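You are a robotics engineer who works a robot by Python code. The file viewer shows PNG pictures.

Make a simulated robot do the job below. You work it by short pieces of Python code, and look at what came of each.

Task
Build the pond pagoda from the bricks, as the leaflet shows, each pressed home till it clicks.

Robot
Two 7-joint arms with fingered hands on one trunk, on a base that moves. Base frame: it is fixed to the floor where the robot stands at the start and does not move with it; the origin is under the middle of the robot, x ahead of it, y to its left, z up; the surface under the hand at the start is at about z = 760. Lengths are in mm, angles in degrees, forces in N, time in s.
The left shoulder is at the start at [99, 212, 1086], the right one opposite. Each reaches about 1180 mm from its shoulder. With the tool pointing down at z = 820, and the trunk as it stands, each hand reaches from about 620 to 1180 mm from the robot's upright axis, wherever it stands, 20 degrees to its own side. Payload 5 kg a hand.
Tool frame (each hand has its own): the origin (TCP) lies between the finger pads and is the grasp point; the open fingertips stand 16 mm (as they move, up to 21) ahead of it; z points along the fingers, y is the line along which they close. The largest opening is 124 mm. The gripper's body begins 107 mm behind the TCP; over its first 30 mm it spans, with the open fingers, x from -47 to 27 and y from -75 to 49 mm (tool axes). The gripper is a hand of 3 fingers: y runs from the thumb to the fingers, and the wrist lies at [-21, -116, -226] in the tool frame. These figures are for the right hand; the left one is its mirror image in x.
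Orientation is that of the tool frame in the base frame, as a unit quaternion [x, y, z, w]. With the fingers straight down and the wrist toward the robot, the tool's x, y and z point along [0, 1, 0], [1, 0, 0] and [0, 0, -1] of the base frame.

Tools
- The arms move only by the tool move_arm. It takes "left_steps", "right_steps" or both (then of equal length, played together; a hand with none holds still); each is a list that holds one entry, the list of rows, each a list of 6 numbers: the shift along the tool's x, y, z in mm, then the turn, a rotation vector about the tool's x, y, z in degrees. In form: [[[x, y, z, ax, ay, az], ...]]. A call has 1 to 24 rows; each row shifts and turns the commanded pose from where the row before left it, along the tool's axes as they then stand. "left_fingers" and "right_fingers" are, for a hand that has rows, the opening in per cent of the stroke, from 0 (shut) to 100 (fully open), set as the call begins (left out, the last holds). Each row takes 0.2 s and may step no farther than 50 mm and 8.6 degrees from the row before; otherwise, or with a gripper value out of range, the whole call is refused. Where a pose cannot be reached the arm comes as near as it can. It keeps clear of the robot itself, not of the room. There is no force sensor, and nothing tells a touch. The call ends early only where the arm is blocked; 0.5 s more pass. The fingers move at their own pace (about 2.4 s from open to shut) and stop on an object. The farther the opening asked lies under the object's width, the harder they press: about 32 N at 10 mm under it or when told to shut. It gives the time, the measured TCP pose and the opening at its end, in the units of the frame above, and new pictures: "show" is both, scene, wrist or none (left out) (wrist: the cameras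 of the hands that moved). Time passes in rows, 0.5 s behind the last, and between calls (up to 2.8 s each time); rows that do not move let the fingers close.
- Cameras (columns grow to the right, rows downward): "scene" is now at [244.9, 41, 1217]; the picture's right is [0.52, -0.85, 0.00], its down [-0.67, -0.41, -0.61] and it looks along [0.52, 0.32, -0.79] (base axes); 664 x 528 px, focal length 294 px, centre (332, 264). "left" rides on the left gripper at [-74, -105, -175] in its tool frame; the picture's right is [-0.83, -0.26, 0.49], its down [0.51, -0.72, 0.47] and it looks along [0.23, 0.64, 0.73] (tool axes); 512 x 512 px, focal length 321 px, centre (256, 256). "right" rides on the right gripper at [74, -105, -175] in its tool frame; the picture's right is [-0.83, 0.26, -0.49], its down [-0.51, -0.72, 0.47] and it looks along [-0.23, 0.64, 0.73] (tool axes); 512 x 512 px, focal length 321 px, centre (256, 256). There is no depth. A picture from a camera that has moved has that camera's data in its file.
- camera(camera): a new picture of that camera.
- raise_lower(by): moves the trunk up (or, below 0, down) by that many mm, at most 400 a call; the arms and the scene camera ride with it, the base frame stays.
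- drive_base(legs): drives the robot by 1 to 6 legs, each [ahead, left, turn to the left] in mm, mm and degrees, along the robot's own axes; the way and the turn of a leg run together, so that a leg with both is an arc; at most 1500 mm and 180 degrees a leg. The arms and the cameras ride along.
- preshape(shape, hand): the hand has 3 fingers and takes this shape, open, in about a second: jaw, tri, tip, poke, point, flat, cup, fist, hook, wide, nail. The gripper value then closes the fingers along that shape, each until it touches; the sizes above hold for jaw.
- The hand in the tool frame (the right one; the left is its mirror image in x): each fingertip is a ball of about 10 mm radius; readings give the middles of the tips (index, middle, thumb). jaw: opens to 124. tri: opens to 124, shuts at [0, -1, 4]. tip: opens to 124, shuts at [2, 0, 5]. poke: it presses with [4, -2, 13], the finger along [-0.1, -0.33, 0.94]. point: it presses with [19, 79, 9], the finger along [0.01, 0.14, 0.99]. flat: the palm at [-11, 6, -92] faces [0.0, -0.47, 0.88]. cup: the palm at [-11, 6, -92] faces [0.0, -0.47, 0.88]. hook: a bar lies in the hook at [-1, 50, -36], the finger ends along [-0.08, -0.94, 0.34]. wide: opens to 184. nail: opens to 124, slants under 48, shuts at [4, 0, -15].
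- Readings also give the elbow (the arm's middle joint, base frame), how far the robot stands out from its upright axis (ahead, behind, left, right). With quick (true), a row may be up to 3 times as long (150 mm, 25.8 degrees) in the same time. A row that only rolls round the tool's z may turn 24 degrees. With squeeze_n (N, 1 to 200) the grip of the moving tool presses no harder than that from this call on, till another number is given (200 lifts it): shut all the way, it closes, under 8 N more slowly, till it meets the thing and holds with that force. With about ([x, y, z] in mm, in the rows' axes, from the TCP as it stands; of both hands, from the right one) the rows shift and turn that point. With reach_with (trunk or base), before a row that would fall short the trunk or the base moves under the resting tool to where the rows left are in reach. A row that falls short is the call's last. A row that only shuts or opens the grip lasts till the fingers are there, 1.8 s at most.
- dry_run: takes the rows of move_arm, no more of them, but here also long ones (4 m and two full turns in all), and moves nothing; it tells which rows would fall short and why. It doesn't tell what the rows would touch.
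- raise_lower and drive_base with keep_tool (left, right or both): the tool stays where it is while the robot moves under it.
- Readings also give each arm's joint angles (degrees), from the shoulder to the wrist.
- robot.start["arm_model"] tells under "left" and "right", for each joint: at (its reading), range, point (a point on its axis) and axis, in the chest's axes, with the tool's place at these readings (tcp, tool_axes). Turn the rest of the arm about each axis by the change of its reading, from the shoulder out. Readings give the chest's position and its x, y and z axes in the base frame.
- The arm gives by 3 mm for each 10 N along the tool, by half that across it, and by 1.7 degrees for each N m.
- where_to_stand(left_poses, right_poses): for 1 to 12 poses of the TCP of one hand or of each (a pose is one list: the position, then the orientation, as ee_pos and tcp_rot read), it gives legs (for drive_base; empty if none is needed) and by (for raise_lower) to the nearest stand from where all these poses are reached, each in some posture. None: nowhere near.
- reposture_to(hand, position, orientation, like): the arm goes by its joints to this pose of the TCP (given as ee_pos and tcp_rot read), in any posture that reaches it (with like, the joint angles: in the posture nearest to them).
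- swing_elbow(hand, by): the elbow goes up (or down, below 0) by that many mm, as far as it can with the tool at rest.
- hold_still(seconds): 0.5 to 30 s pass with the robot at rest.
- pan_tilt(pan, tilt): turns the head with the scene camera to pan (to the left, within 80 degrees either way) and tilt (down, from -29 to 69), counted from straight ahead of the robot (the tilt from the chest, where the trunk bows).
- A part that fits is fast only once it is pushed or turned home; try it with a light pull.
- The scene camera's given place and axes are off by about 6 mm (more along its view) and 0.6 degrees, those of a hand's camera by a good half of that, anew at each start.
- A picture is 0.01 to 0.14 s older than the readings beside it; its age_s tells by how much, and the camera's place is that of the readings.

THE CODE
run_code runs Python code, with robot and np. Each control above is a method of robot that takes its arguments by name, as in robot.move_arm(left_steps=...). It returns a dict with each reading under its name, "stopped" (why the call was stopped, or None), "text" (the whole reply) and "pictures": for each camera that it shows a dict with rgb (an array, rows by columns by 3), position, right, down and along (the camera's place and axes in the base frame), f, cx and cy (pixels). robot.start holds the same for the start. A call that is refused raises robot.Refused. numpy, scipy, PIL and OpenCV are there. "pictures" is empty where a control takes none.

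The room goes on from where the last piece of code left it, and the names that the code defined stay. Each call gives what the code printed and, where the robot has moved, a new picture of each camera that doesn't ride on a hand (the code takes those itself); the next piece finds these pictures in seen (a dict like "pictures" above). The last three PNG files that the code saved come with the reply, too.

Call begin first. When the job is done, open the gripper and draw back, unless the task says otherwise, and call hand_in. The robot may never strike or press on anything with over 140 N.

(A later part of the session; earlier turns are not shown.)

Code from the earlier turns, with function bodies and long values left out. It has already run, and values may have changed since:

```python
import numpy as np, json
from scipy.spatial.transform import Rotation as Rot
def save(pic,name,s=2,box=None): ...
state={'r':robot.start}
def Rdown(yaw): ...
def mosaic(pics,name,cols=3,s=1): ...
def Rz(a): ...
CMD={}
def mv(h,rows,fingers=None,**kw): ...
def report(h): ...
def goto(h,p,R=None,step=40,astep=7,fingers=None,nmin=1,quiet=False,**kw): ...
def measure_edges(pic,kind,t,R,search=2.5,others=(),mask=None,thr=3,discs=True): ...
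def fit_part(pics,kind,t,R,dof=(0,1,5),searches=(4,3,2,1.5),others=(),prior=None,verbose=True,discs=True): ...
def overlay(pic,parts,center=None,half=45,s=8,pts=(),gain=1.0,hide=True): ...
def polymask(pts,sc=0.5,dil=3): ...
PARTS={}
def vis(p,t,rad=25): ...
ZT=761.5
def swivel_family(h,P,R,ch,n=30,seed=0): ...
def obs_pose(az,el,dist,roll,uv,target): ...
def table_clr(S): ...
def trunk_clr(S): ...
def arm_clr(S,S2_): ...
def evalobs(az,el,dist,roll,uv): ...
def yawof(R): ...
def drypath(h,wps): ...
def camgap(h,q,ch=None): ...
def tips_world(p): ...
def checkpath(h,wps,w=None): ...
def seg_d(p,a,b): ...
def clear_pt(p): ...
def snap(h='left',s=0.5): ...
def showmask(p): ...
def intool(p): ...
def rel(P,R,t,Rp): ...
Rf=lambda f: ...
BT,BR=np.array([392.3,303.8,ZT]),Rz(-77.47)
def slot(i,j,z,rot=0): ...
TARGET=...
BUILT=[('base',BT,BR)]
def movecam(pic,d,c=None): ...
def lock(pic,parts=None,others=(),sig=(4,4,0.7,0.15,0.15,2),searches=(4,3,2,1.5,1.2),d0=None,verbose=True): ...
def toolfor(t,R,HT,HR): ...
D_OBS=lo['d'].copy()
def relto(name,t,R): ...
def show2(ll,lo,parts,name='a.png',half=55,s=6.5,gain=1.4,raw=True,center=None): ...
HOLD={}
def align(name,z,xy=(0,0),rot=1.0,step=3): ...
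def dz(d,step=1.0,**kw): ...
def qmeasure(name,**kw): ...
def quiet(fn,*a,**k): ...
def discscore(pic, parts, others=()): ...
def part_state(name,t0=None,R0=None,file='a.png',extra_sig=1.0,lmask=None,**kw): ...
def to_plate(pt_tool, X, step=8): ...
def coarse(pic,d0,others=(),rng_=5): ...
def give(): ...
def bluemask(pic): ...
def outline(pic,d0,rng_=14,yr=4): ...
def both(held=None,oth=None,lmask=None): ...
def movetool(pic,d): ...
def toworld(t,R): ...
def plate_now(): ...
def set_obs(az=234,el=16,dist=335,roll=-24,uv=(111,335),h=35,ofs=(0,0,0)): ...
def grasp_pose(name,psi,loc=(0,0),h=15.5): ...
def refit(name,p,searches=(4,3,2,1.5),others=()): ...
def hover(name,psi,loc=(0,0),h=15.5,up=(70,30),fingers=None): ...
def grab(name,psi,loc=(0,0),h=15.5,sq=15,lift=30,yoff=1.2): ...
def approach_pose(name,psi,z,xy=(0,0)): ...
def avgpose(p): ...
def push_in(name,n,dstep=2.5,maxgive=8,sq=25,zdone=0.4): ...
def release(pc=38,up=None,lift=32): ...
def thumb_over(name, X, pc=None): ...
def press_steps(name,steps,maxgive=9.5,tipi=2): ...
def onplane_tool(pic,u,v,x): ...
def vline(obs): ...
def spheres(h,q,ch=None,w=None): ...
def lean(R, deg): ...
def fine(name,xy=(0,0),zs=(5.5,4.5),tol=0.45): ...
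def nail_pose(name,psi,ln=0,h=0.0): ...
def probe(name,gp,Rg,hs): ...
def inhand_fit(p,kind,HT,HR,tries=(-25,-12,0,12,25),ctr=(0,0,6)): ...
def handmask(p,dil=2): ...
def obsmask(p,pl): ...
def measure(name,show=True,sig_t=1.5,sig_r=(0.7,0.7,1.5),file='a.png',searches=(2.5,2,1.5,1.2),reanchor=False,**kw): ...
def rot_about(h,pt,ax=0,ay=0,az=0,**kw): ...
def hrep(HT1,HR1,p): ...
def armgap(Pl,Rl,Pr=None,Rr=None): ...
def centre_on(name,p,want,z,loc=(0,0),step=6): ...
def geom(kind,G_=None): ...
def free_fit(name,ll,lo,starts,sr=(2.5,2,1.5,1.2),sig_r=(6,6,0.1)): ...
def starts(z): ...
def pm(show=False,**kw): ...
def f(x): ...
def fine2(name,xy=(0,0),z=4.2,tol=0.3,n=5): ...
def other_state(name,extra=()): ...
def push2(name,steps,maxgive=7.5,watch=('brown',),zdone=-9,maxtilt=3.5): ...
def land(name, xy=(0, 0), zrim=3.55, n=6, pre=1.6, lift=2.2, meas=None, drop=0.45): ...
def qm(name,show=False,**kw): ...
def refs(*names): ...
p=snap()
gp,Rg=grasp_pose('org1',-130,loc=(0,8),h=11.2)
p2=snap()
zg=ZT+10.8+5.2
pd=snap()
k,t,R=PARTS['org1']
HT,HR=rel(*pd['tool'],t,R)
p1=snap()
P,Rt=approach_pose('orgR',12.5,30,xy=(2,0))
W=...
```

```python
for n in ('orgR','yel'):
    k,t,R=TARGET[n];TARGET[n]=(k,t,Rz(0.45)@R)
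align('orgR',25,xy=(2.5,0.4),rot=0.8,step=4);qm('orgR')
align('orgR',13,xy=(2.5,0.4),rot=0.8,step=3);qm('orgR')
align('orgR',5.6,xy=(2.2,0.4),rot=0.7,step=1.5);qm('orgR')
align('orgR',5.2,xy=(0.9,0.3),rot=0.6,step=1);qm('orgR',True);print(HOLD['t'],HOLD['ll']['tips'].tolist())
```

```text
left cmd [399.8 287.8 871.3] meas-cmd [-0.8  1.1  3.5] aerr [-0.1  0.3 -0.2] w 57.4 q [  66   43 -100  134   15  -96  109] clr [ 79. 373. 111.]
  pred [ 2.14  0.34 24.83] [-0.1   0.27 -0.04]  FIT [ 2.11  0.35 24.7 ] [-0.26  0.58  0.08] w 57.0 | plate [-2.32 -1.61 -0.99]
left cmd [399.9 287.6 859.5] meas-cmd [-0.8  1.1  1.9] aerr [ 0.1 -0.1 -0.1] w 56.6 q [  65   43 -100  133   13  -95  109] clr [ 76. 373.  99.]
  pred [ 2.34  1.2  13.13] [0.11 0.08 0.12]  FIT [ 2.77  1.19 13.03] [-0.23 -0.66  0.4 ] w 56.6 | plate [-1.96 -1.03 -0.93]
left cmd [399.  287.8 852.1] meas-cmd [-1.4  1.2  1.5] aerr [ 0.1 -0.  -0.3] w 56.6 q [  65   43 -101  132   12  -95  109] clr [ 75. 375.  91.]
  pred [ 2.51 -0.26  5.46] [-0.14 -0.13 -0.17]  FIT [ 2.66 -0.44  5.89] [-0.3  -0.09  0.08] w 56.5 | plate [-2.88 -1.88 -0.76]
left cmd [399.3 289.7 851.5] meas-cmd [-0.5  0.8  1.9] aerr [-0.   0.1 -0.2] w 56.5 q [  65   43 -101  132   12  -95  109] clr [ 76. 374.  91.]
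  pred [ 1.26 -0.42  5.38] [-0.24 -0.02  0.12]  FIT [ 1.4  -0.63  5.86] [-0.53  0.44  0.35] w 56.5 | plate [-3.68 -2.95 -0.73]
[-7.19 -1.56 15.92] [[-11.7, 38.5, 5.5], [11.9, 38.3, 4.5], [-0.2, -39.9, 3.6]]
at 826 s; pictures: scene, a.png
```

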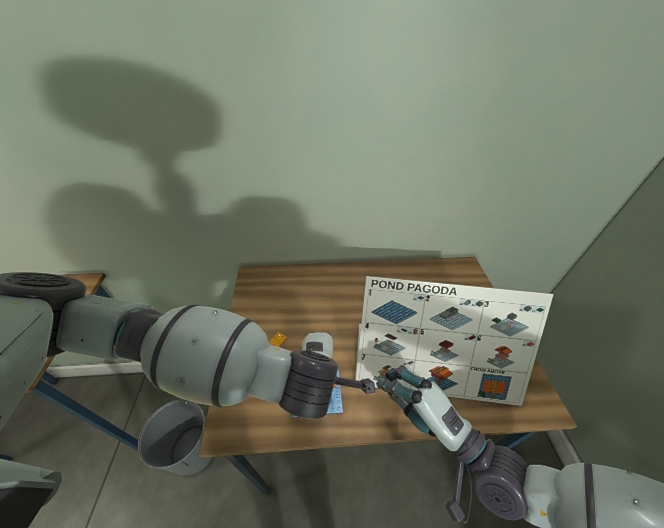

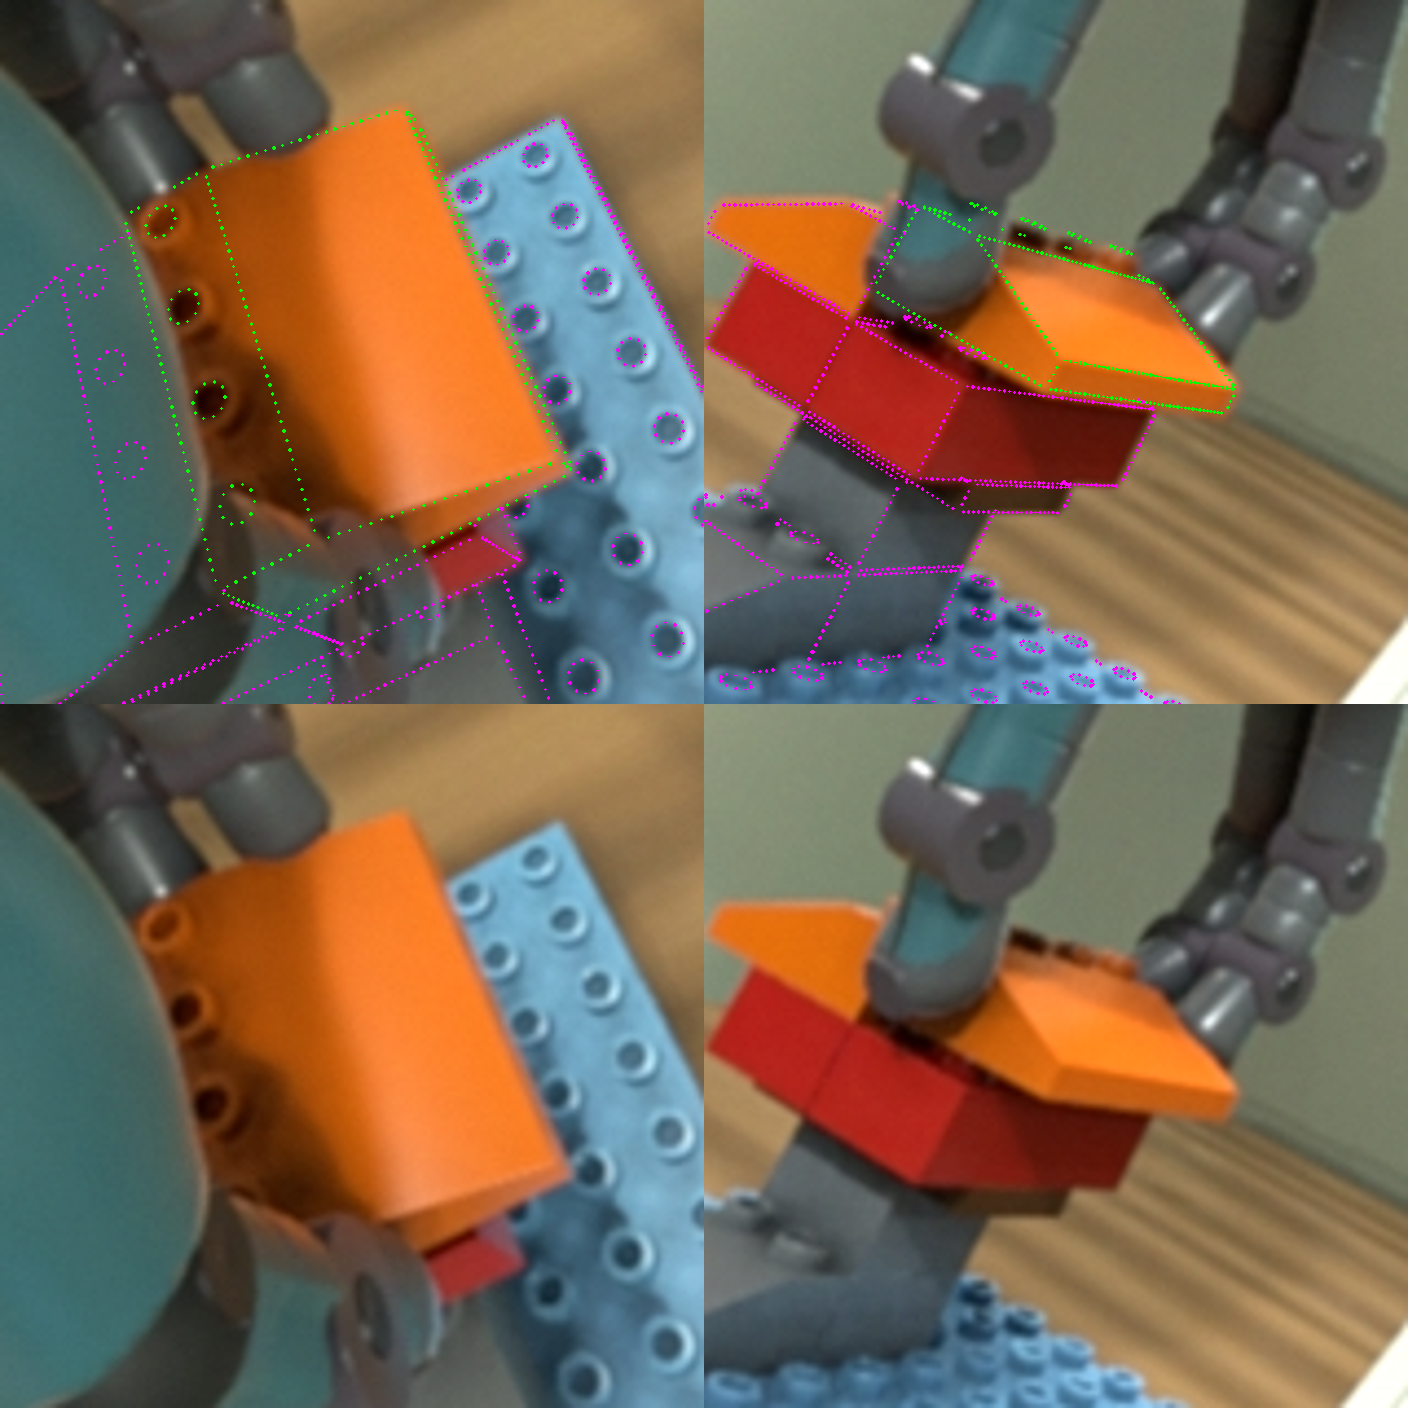

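```python
print(D_OBS)
for it in range(2):
    qm('orgR');print('   dl',HOLD['ll']['d'],'do',HOLD['lo']['d'],HOLD['t']);refs('orgL','redR')
mosaic([overlay(showmask(HOLD['lo']),[('s34',HOLD['wt'],HOLD['wR'])]+BUILT,center=BT+[0,0,45],half=95,s=6.5,gain=1.3)],'a.png',1)
mosaic([overlay(showmask(HOLD['ll']),[('s34',HOLD['wt'],HOLD['wR'])]+BUILT,center=HOLD['wt']+[-10,-15,0],half=120,s=5,gain=1.3)],'b.png',1)
```

```text
[-1.11  3.58 -0.43 -0.3   0.2  -0.01]
  pred [ 1.41 -0.62  5.84] [-0.52  0.44  0.34]  FIT [ 1.33 -0.6   5.73] [-0.65  0.71  0.42] w 56.5 | plate [-3.21 -2.31 -0.77]
   dl [-1.7  -3.63  1.13  0.    0.08 -1.09] do [-3.21 -2.31  0.52 -0.39  0.21 -0.77] [-7.11 -1.54 16.04]
     orgL [ 0.   0.  -0.2] [-0.3 -0.2  0.2] redR [ 0.1 -0.2 -0.4] [ 0.1 -0.2  0.8]
  pred [ 1.33 -0.6   5.69] [-0.64  0.7   0.42]  FIT [ 1.38 -0.66  5.85] [-0.57  0.82  0.54] w 56.5 | plate [-3.39 -2.47 -0.73]
   dl [-1.69 -3.63  1.09 -0.    0.07 -1.09] do [-3.39 -2.47  0.66 -0.41  0.23 -0.73] [-7.17 -1.6  15.88]
     orgL [ 0.   0.  -0.3] [-0.4 -0.4  0.2] redR [ 0.1 -0.2 -0.3] [0.2 0.  0.7]
at 827 s; pictures: scene, a.png, b.png
```

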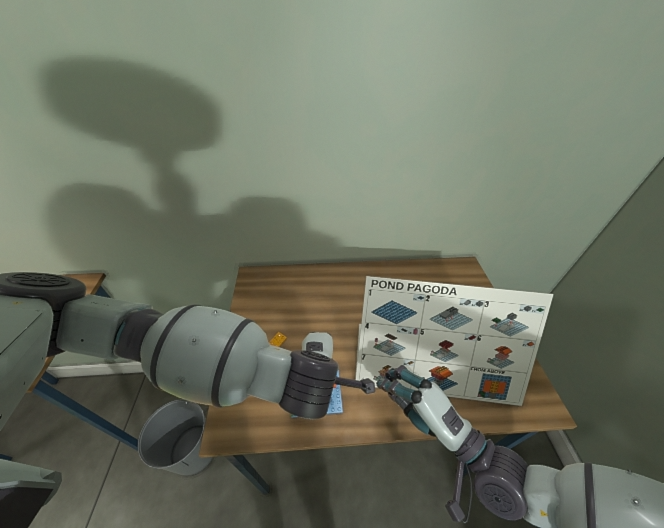

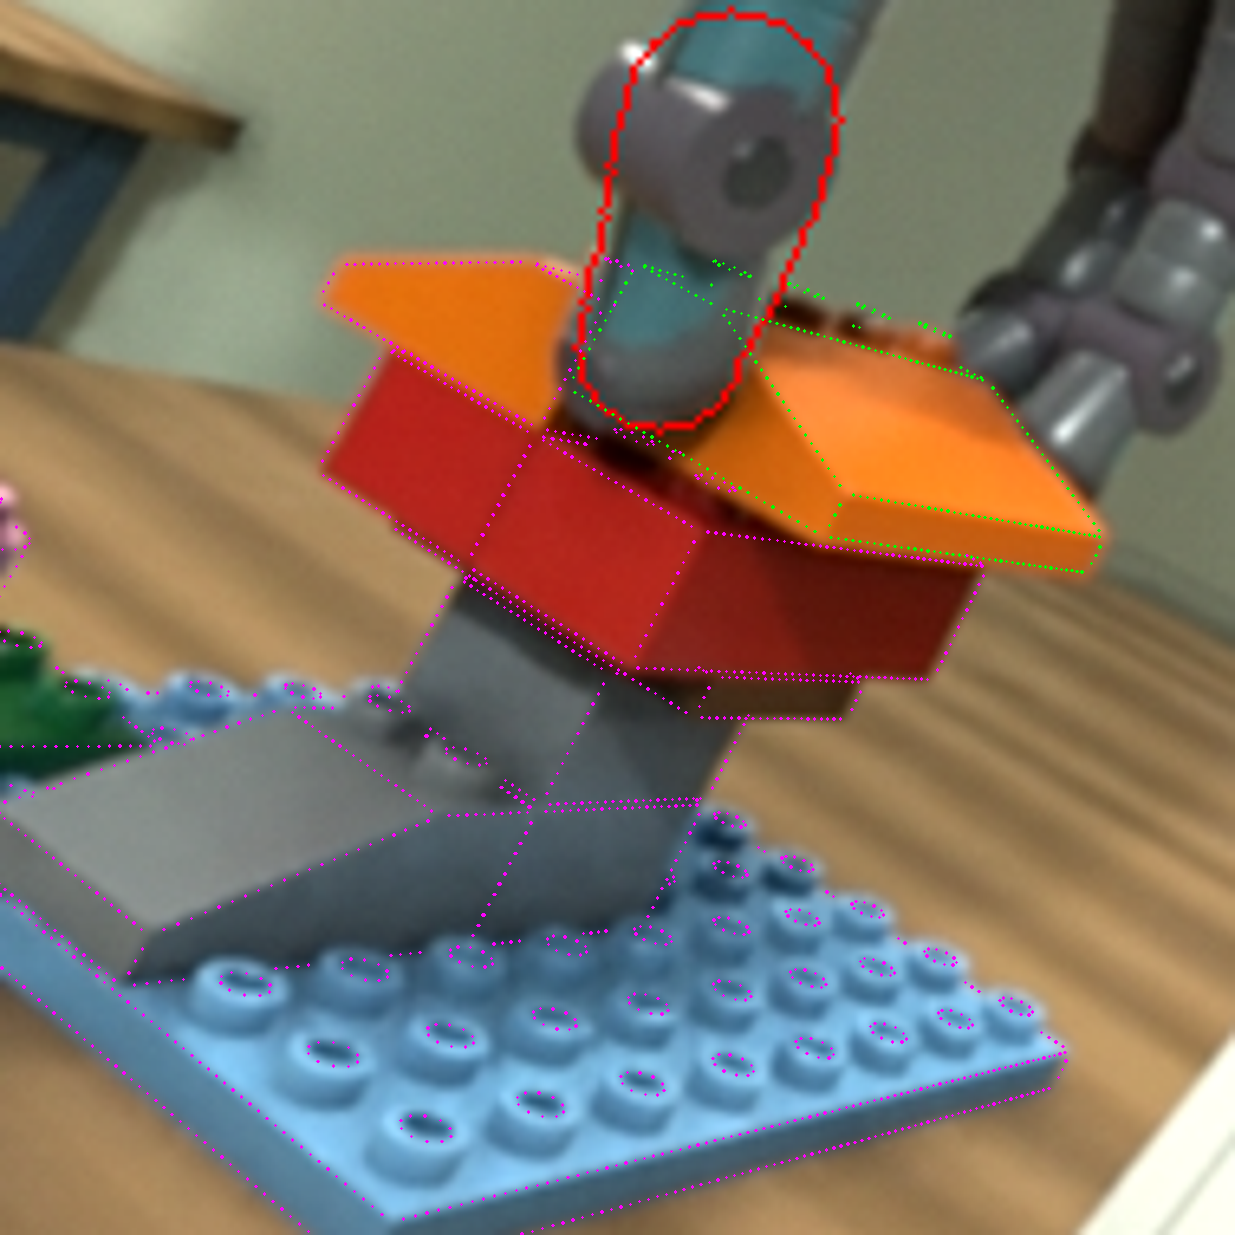

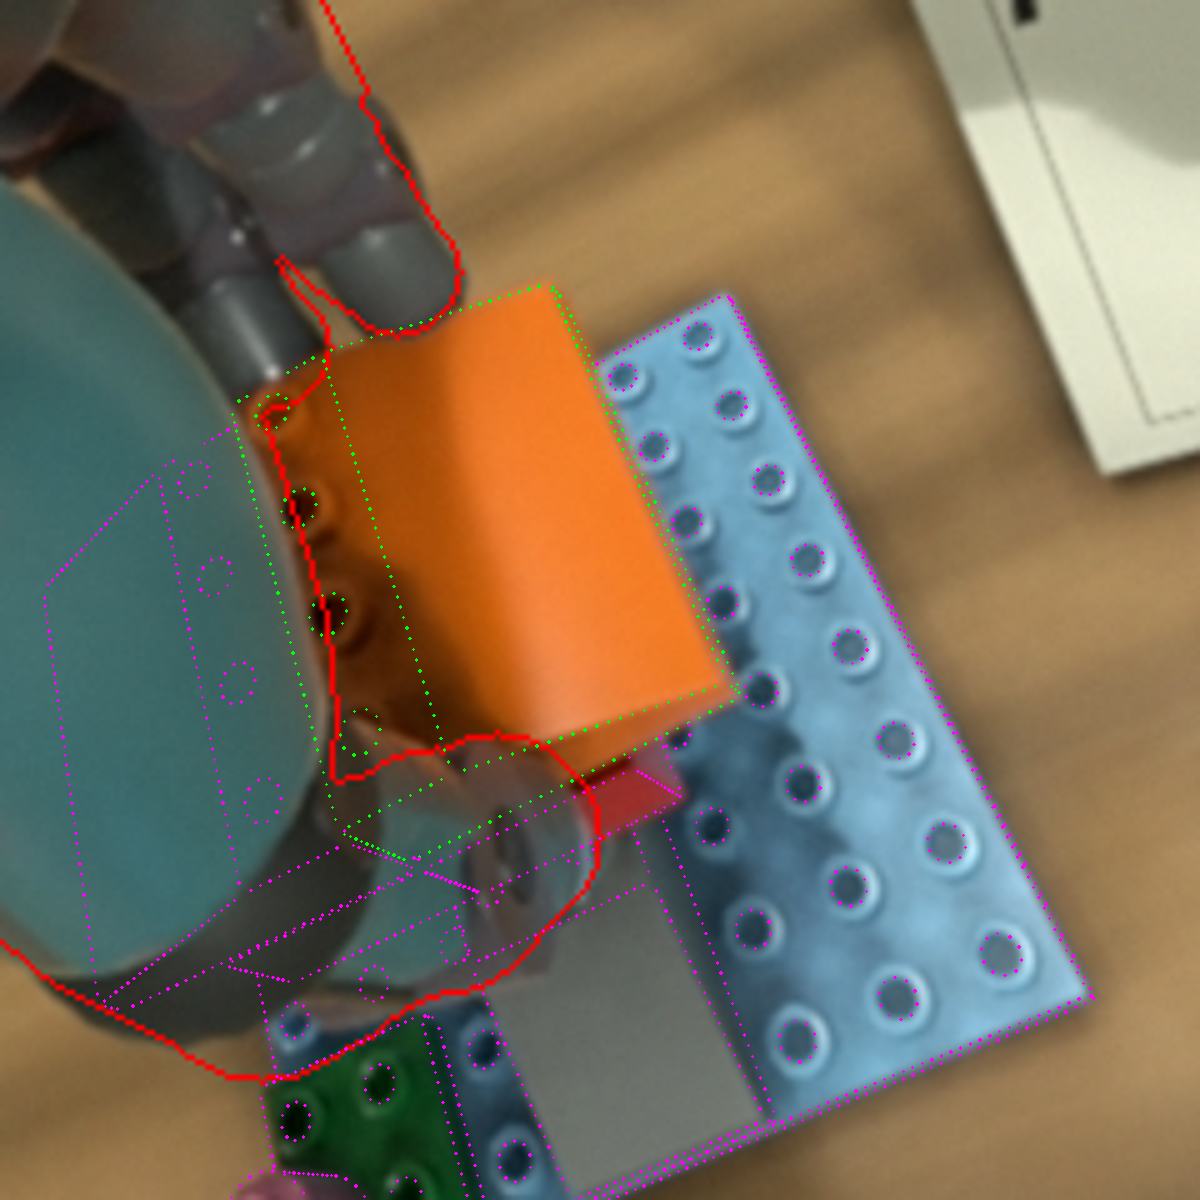

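```python
ll,lo=HOLD['ll'],HOLD['lo'];Pl,Rl=ll['tool']
tp,Rp_=Pl+Rl@HT,Rl@HR;print('pick pose now',*relto('orgR',tp,Rp_))
tt=TARGET['orgR'][1]
st=[(tp+[0,0,dz_],Rot.from_rotvec(np.radians(BR@np.array([0,ay,0]))).as_matrix()@Rp_) for dz_ in (-0.8,0,0.8) for ay in (-3,-1.5,0,1.5)]
t1,R1=free_fit('orgR',ll,lo,st,sr=(2,1.5,1.2),sig_r=(2,2,2))
q=intool(ll);t2,R2_=quiet(fit_part,[q],'s34',HT,HR,dof=(0,1,5),searches=(2,1.5,1.2));print('left only',*relto('orgR',Pl+Rl@t2,Rl@R2_))
a=[overlay(lo,[('s34',tp,Rp_)],half=50,s=7,gain=1.2,center=tt+[0,0,12]),overlay(lo,[('s34',t1,R1)],half=50,s=7,gain=1.2,center=tt+[0,0,12]),
   overlay(ll,[('s34',tp,Rp_)],half=70,s=5,gain=1.2,center=tt+[0,0,12]),overlay(ll,[('s34',t1,R1)],half=70,s=5,gain=1.2,center=tt+[0,0,12])]
mosaic(a,'a.png',2)
```

```text
pick pose now [0.83 0.28 4.86] [ 0.42 -0.72 -0.38]
166.5 [ 1.36 -0.56  5.8 ] [-0.45  0.67  0.34]
164.5 [ 1.39 -0.63  5.85] [-0.52  0.81  0.48]
161.3 [ 1.41 -0.55  5.76] [-0.41  0.51  0.38]
152.6 [1.35 0.48 4.51] [ 0.88 -0.79 -0.05]
left only [1.39 0.06 4.87] [ 0.42 -0.72  0.09]
at 827 s; pictures: a.png
```

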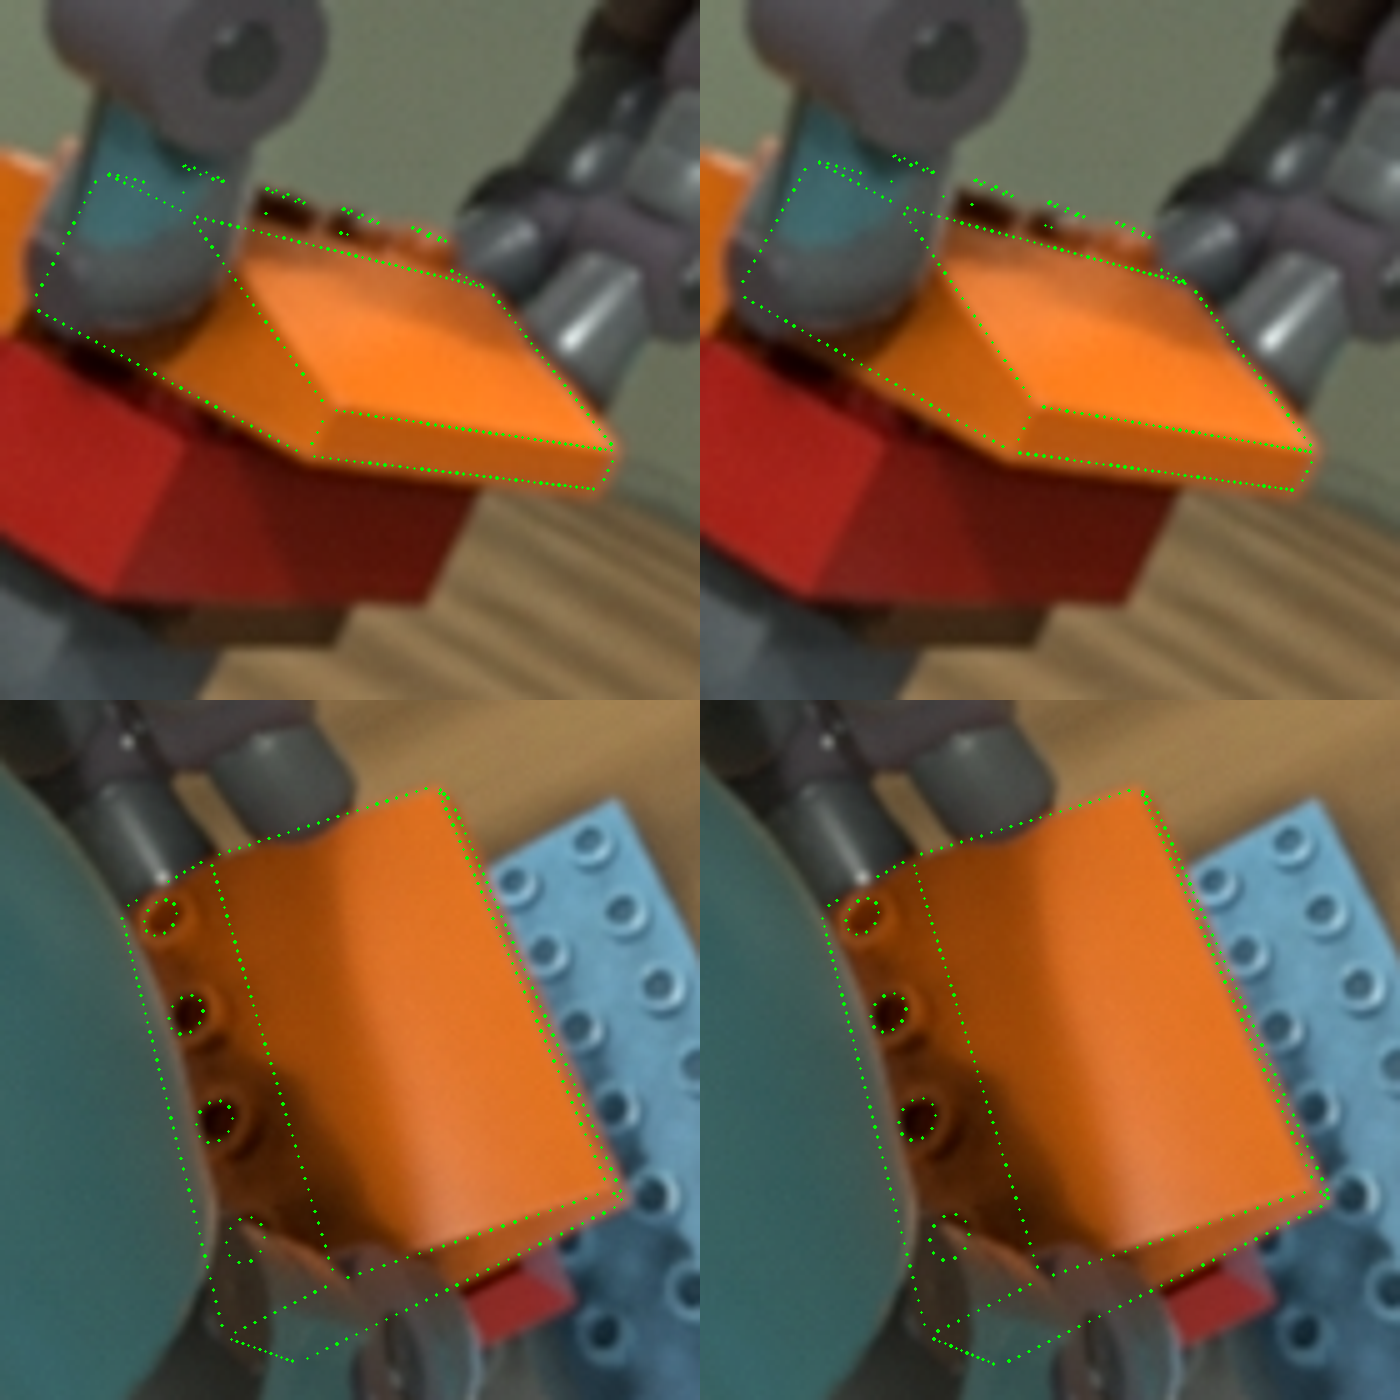

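```python
HOLD.update(t=HT.copy(),R=HR.copy(),Ra=HR.copy(),wt=tp,wR=Rp_)
def qk(name,show=True):
    o=qmeasure(name,sig_t=0.02,sig_r=(0.02,0.02,0.02),reanchor=False,show=show,half=80,s=4.4);print('     dl',HOLD['ll']['d'][[0,1,2,5]],'give',round(give(),1));return o
align('orgR',4.5,xy=(0.1,0.1),rot=0.7,step=1);qk('orgR')
state['loaded']=True
for d in (1.2,1.2):
    dz(-d,step=1,quiet=True);qk('orgR')
state['loaded']=False
```

```text
left cmd [399.  290.2 851.2] meas-cmd [-2.5  1.5  2.4] aerr [ 0.2 -0.   0.1] w 56.5 q [  64   43 -101  132   12  -96  109] clr [ 77. 375.  90.]
  pred [-0.38  0.53  4.91] [ 0.27 -0.27  0.08]  FIT [-0.38  0.53  4.91] [ 0.27 -0.27  0.08] w 56.5 | plate [-3.59 -2.96 -0.74]
     dl [-0.93 -3.11  1.17 -1.01] give 2.6
  pred [-0.16  0.09  4.14] [ 0.34 -0.14 -0.11]  FIT [-0.16  0.09  4.14] [ 0.34 -0.14 -0.11] w 56.5 | plate [-2.98 -1.39 -1.17]
     dl [-0.68 -4.31  0.42 -1.2 ] give 2.4
  pred [-0.1   0.06  3.82] [ 0.36 -0.15 -0.1 ]  FIT [-0.09  0.06  3.81] [ 0.36 -0.15 -0.1 ] w 56.5 | plate [-3.33 -1.8  -1.18]
     dl [-0.65 -4.36  0.39 -1.24] give 3.3
at 831 s; pictures: scene, a.png
```

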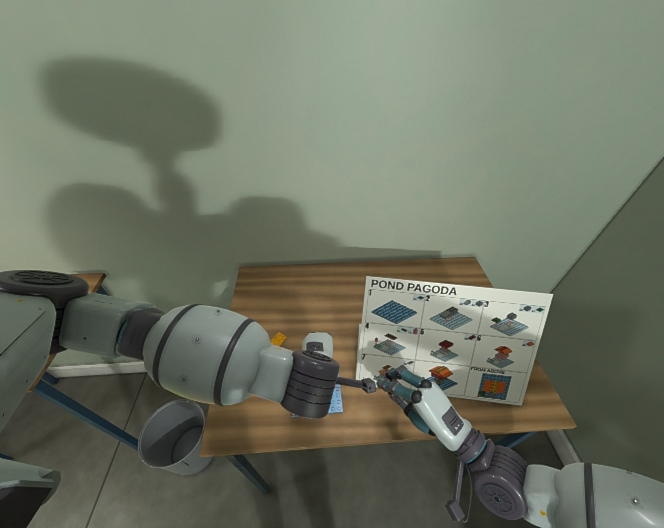

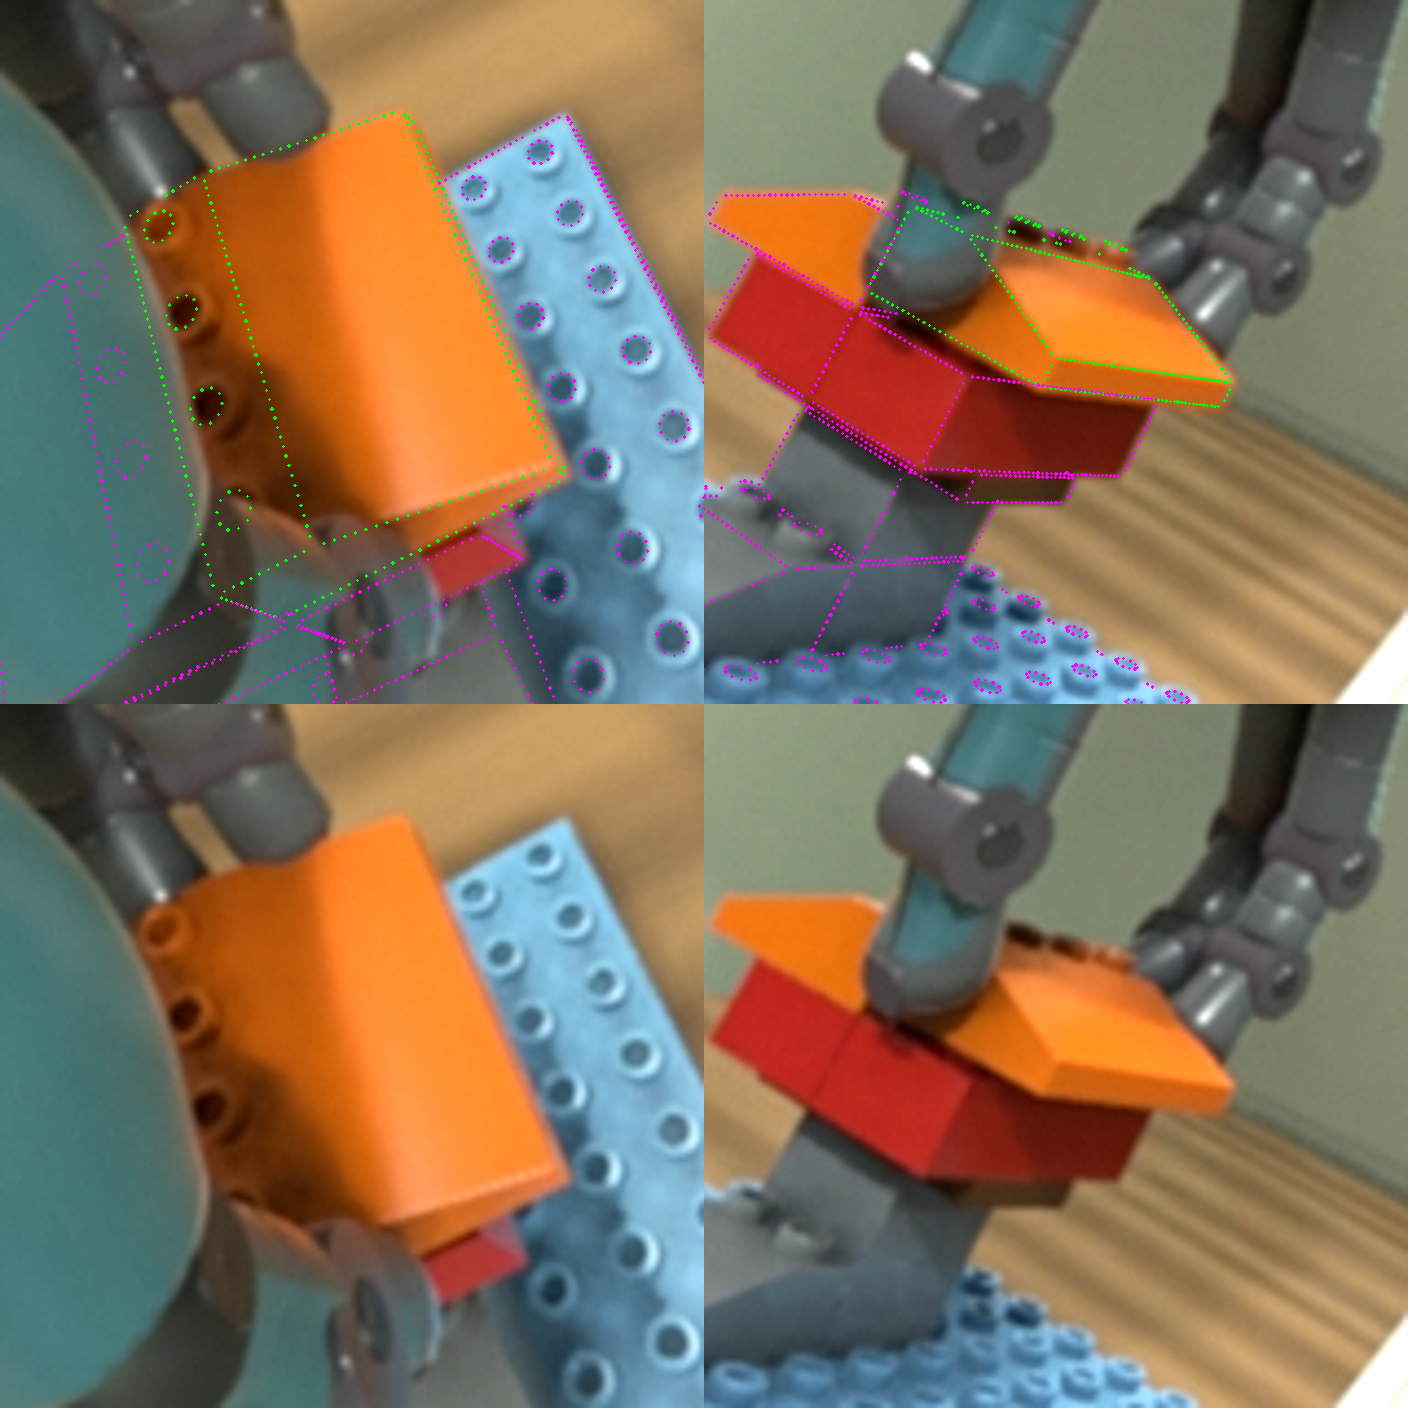

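```python
mv('left',[[0]*6]*3,fingers=0,squeeze_n=32)
def qm(name,show=False,**kw): return qmeasure(name,sig_t=0.5,sig_r=(0.3,0.3,0.5),reanchor=True,show=show,half=80,s=4.4,searches=(2,1.5,1.2),**kw)
push2('orgR',[2,2,2,2,1.5,1.5],maxgive=12.5,watch=('orgL','redR','brown'),maxtilt=3.0);print(HOLD['ll']['tips'].tolist())
```

```text
pred [-0.22 -0.06  3.44] [ 0.33 -0.23  0.04]  FIT [ 0.35 -0.13  3.5 ] [ 0.28 -0.2   0.1 ] w 53.1 | plate [-2.95 -1.46 -1.18]
    give 5.2 inhand [-7.2 -0.7 16.8] orgL [ 0.  -0.  -0.2] [-0.3  0.5  0. ] redR [ 0.  -0.1 -0.5] [0.2 0.4 0.7] brown [-0.  -0.  -0.2] [0.2 0.3 0. ]
  pred [ 0.56 -0.11  3.05] [ 0.37 -0.22  0.09]  FIT [0.4  0.08 2.73] [ 0.39 -0.14  0.  ] w 53.1 | plate [-1.74 -0.83 -1.34]
    give 6.7 inhand [-7.  -0.5 17.1] orgL [-0.1 -0.1 -0.3] [-0.3 -0.2 -0.2] redR [ 0.  -0.1 -0.7] [0.3 0.8 0.7] brown [-0.  -0.  -0.4] [-0.6  0.2  0. ]
  pred [0.46 0.19 2.32] [ 0.39 -0.17  0.02]  FIT [0.38 0.23 2.32] [ 0.42 -0.11 -0.06] w 53.0 | plate [-1.3  -0.36 -1.37]
    give 7.7 inhand [-6.9 -0.5 17.1] orgL [-0.2 -0.3  0.4] [ 1.3  0.1 -0.2] redR [ 0.  -0.  -0.9] [0.2 0.6 0.7] brown [-0.  -0.  -0.4] [-1.4  0.1  0. ]
  pred [0.92 0.32 1.97] [ 0.46 -0.16 -0.12]  FIT [0.62 0.35 1.87] [ 0.49 -0.07 -0.16] w 53.4 | plate [-1.18 -0.35 -1.42]
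    give 9.6 inhand [-6.6 -0.5 17.2] orgL [-0.2 -0.3  0.2] [ 0.7  0.5 -0.2] redR [ 0.1  0.  -0.8] [0.4 1.  0.7] brown [-0.1 -0.   0.2] [-0.3  1.8 -0. ]
  pred [0.68 0.24 0.2 ] [ 0.55 -0.08 -0.2 ]  FIT [0.81 0.13 0.42] [ 0.51 -0.11 -0.22] w 53.4 | plate [-2.97 -2.35 -1.29]
    give 9.8 inhand [-6.7 -0.6 17. ] orgL [-0.3 -0.3  0.6] [ 0.5  1.1 -0.3] redR [ 0.1 -0.1 -0.5] [0.2 1.1 0.6] brown [-0.  -0.   0.4] [-0.2  1.8  0. ]
  pred [ 0.99  0.16 -0.37] [ 0.41 -0.12 -0.2 ]  FIT [ 0.95  0.2  -0.22] [ 0.35 -0.06 -0.22] w 53.4 | plate [-2.68 -1.77 -1.15]
    give 10.9 inhand [-6.7 -0.5 16.9] orgL [-0.3 -0.4  0.3] [ 0.2  0.7 -0.3] redR [ 0.2 -0.  -0.7] [0.2 1.  0.8] brown [-0.  0. -0.] [-0.3  1.3  0.1]
[[-11.2, 38.7, 5.0], [11.7, 38.1, 4.9], [0.1, -39.5, 3.1]]
at 838 s; pictures: scene, a.png
```

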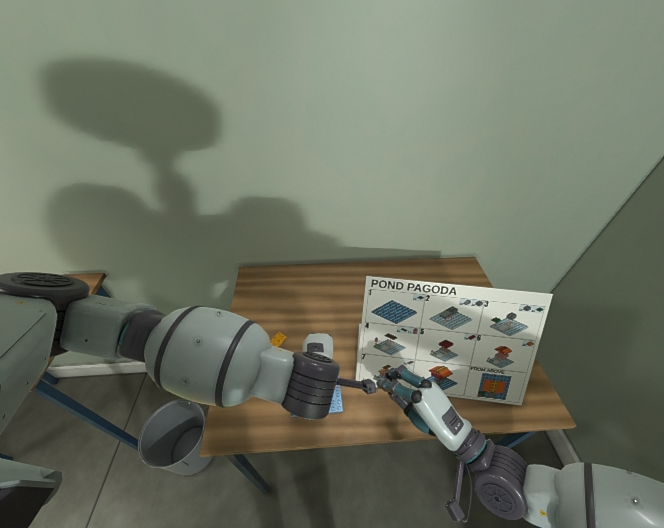

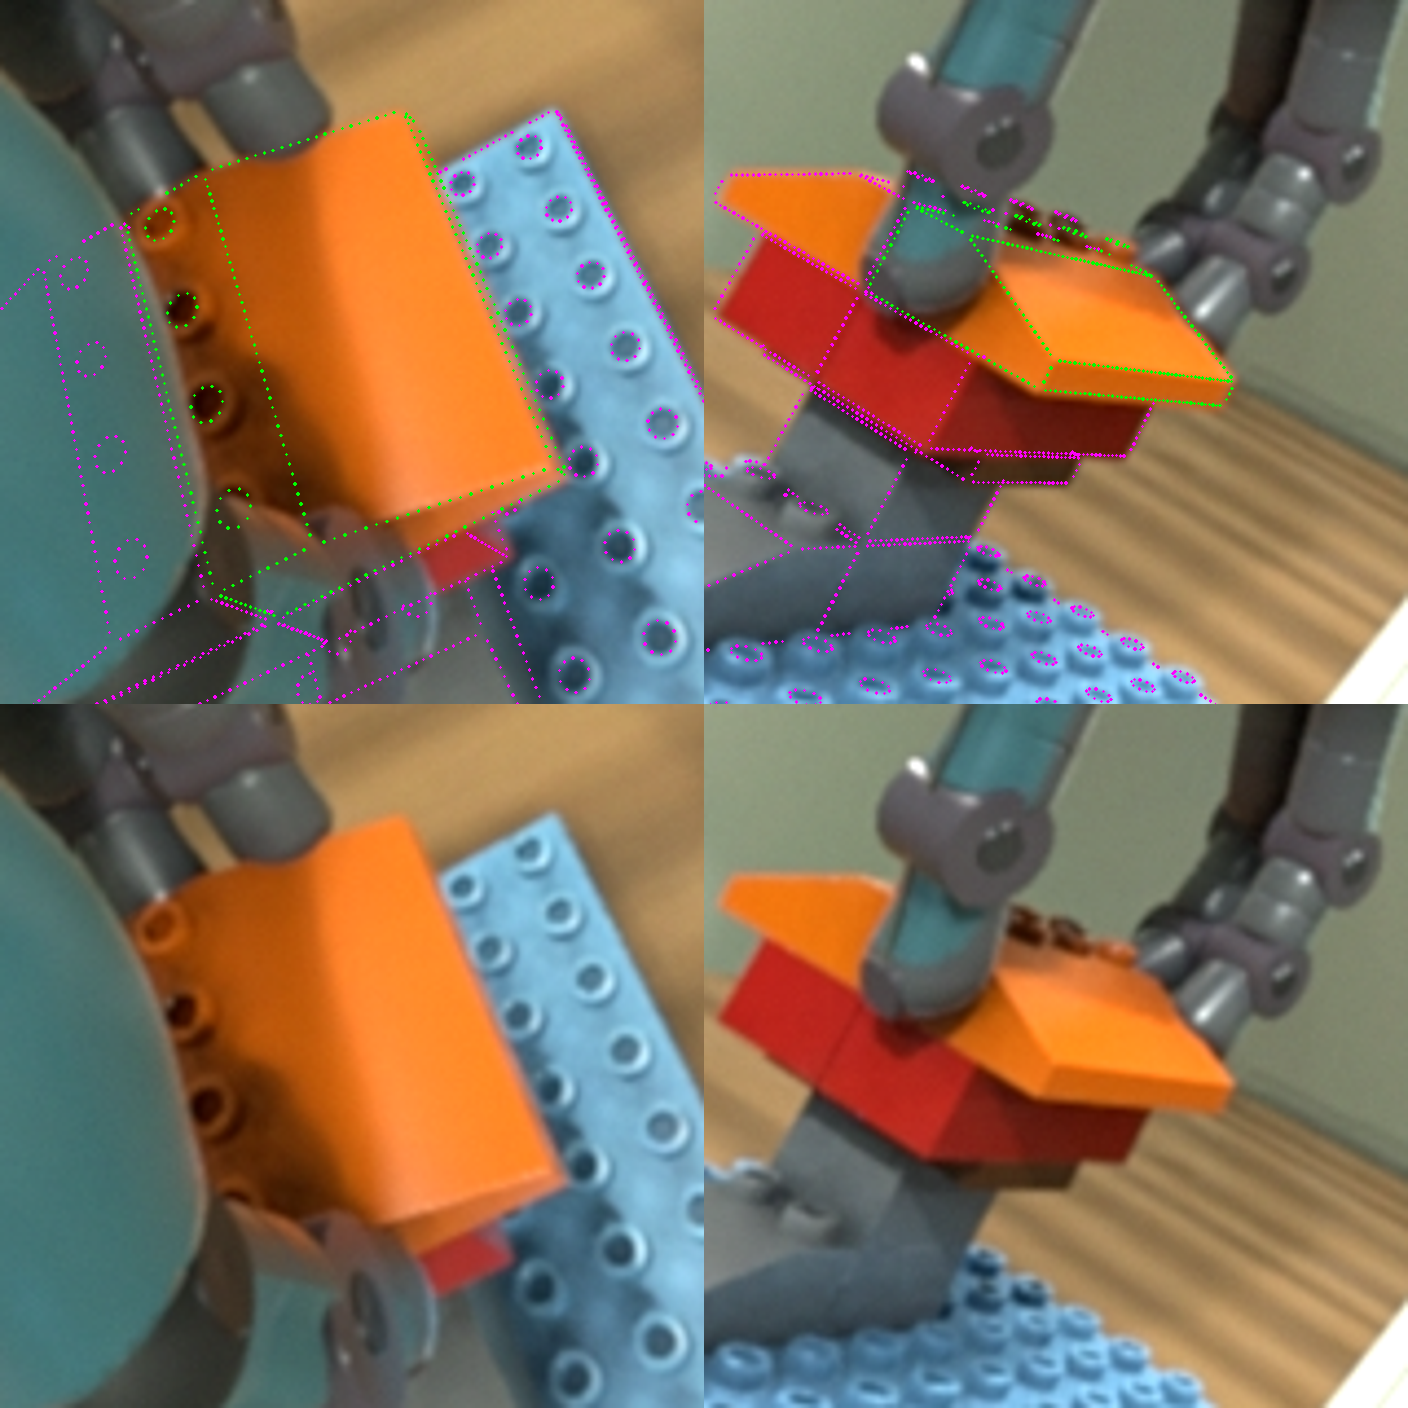

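```python
state['loaded']=True
for d in ([-0.8,0,-0.3],[-0.6,0,-1.0],[-0.3,0,-1.0]):
    goto('left',CMD['left'][0]+BR@np.array(d),step=0.7,quiet=True);t1,R1=qm('orgR',True);print('    give',round(give(),1));refs('orgL','redR','brown','greyB')
state['loaded']=False
```

```text
pred [ 0.95  0.2  -0.23] [ 0.35 -0.06 -0.24]  FIT [ 1.    0.12 -0.1 ] [ 0.26 -0.01 -0.22] w 53.4 | plate [-2.95 -2.26 -1.17]
    give 11.2
     orgL [0.1 0.  0.2] [0.6 1.  0.1] redR [ 0.2 -0.1 -0.7] [0.1 0.9 0.8] brown [-0.  -0.   0.1] [0.1 1.5 0. ] greyB [ 0.1  0.2 -0.1] [-1.1  0.8  0. ]
  pred [ 0.65  0.18 -0.31] [ 0.25 -0.14 -0.28]  FIT [ 0.81  0.1  -0.12] [ 0.15 -0.13 -0.2 ] w 53.4 | plate [-3.12 -2.29 -1.1 ]
    give 11.4
     orgL [0.  0.  0.1] [0.5 0.3 0.1] redR [ 0.1 -0.1 -0.6] [0.2 1.  0.7] brown [0.  0.  0.3] [-0.5  1.6  0. ] greyB [0.1 0.1 0. ] [-1.2  0.6 -0. ]
  pred [ 0.81  0.05 -0.32] [ 0.14 -0.14 -0.2 ]  FIT [ 0.86 -0.01 -0.13] [ 0.08 -0.1  -0.13] w 53.4 | plate [-3.09 -2.42 -1.17]
    give 12.3
     orgL [-0.  -0.  -0.5] [-0.7  0.8 -0. ] redR [ 0.1 -0.1 -0.6] [0.3 0.9 0.7] brown [-0.1 -0.  -0.1] [-0.1  1.   0. ] greyB [0.1 0.2 0. ] [-1.   0.4 -0. ]
at 841 s; pictures: scene, a.png
```

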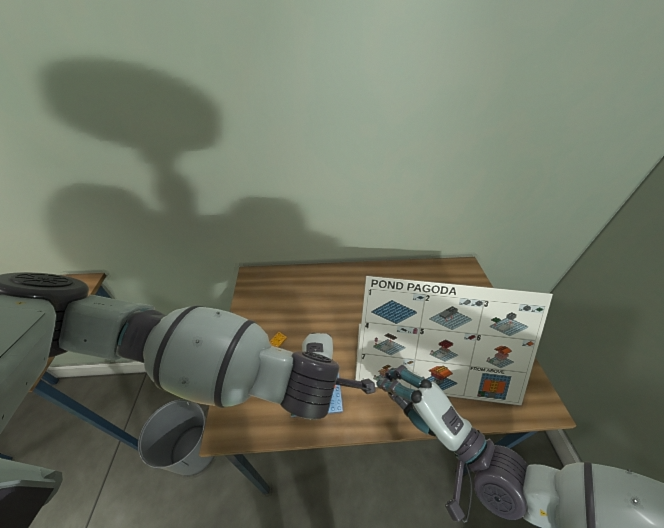

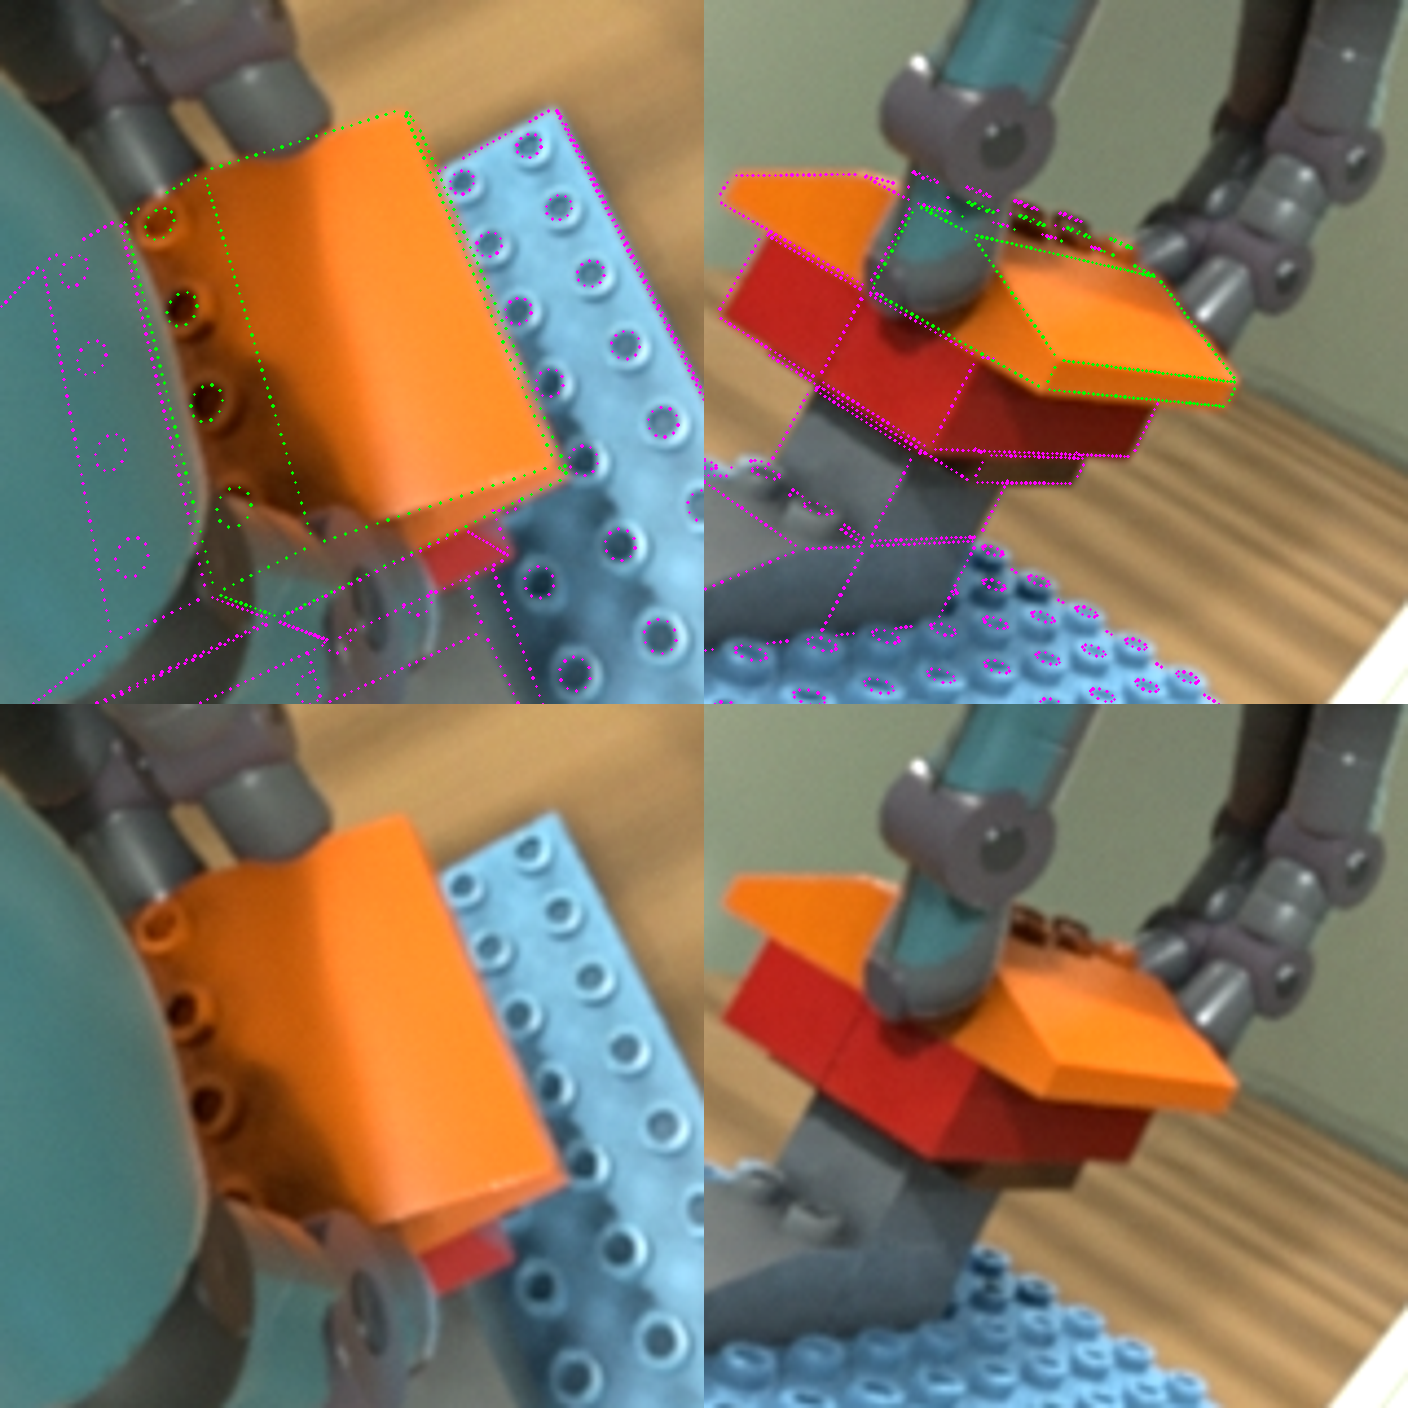

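```python
dz(give()-2.6,step=2,quiet=True);mv('left',[[0]*6]*2,fingers=0,squeeze_n=8);mv('left',[[0]*6],fingers=62);dz(42,step=8,quiet=True)
t1,R1=part_state('orgR',TARGET['orgR'][1],TARGET['orgR'][2],half=80,s=4.4);refs('orgL','redR','redL','brown','greyB')
save(overlay(HOLD['lo'],[],center=BT+[0,0,50],half=85,s=7,gain=1.4),'b.png',1)
```

```text
orgR rel [ 0.08 -0.29  0.78] [0.59 2.54 0.67] gaps {'+24,+32': 0.1, '-24,+32': 2.2, '+24,-32': -0.6, '-24,-32': 1.5} | dl [-1.47 -4.66  1.25 -1.25] do [-3.58 -3.86 -1.05]
     orgL [-0.  -0.1 -0. ] [0.1 0.1 0. ] redR [ 0.1 -0.1 -0.1] [0.7 0.7 0.5] redL [ 0.2  0.2 -0.7] [-1.2 -0.5  0.1] brown [-0.1 -0.1 -0.1] [ 0.4 -0.  -0.1] greyB [0.  0.1 0.4] [-0.8  0.3 -0. ]
at 846 s; pictures: scene, a.png, b.png
```

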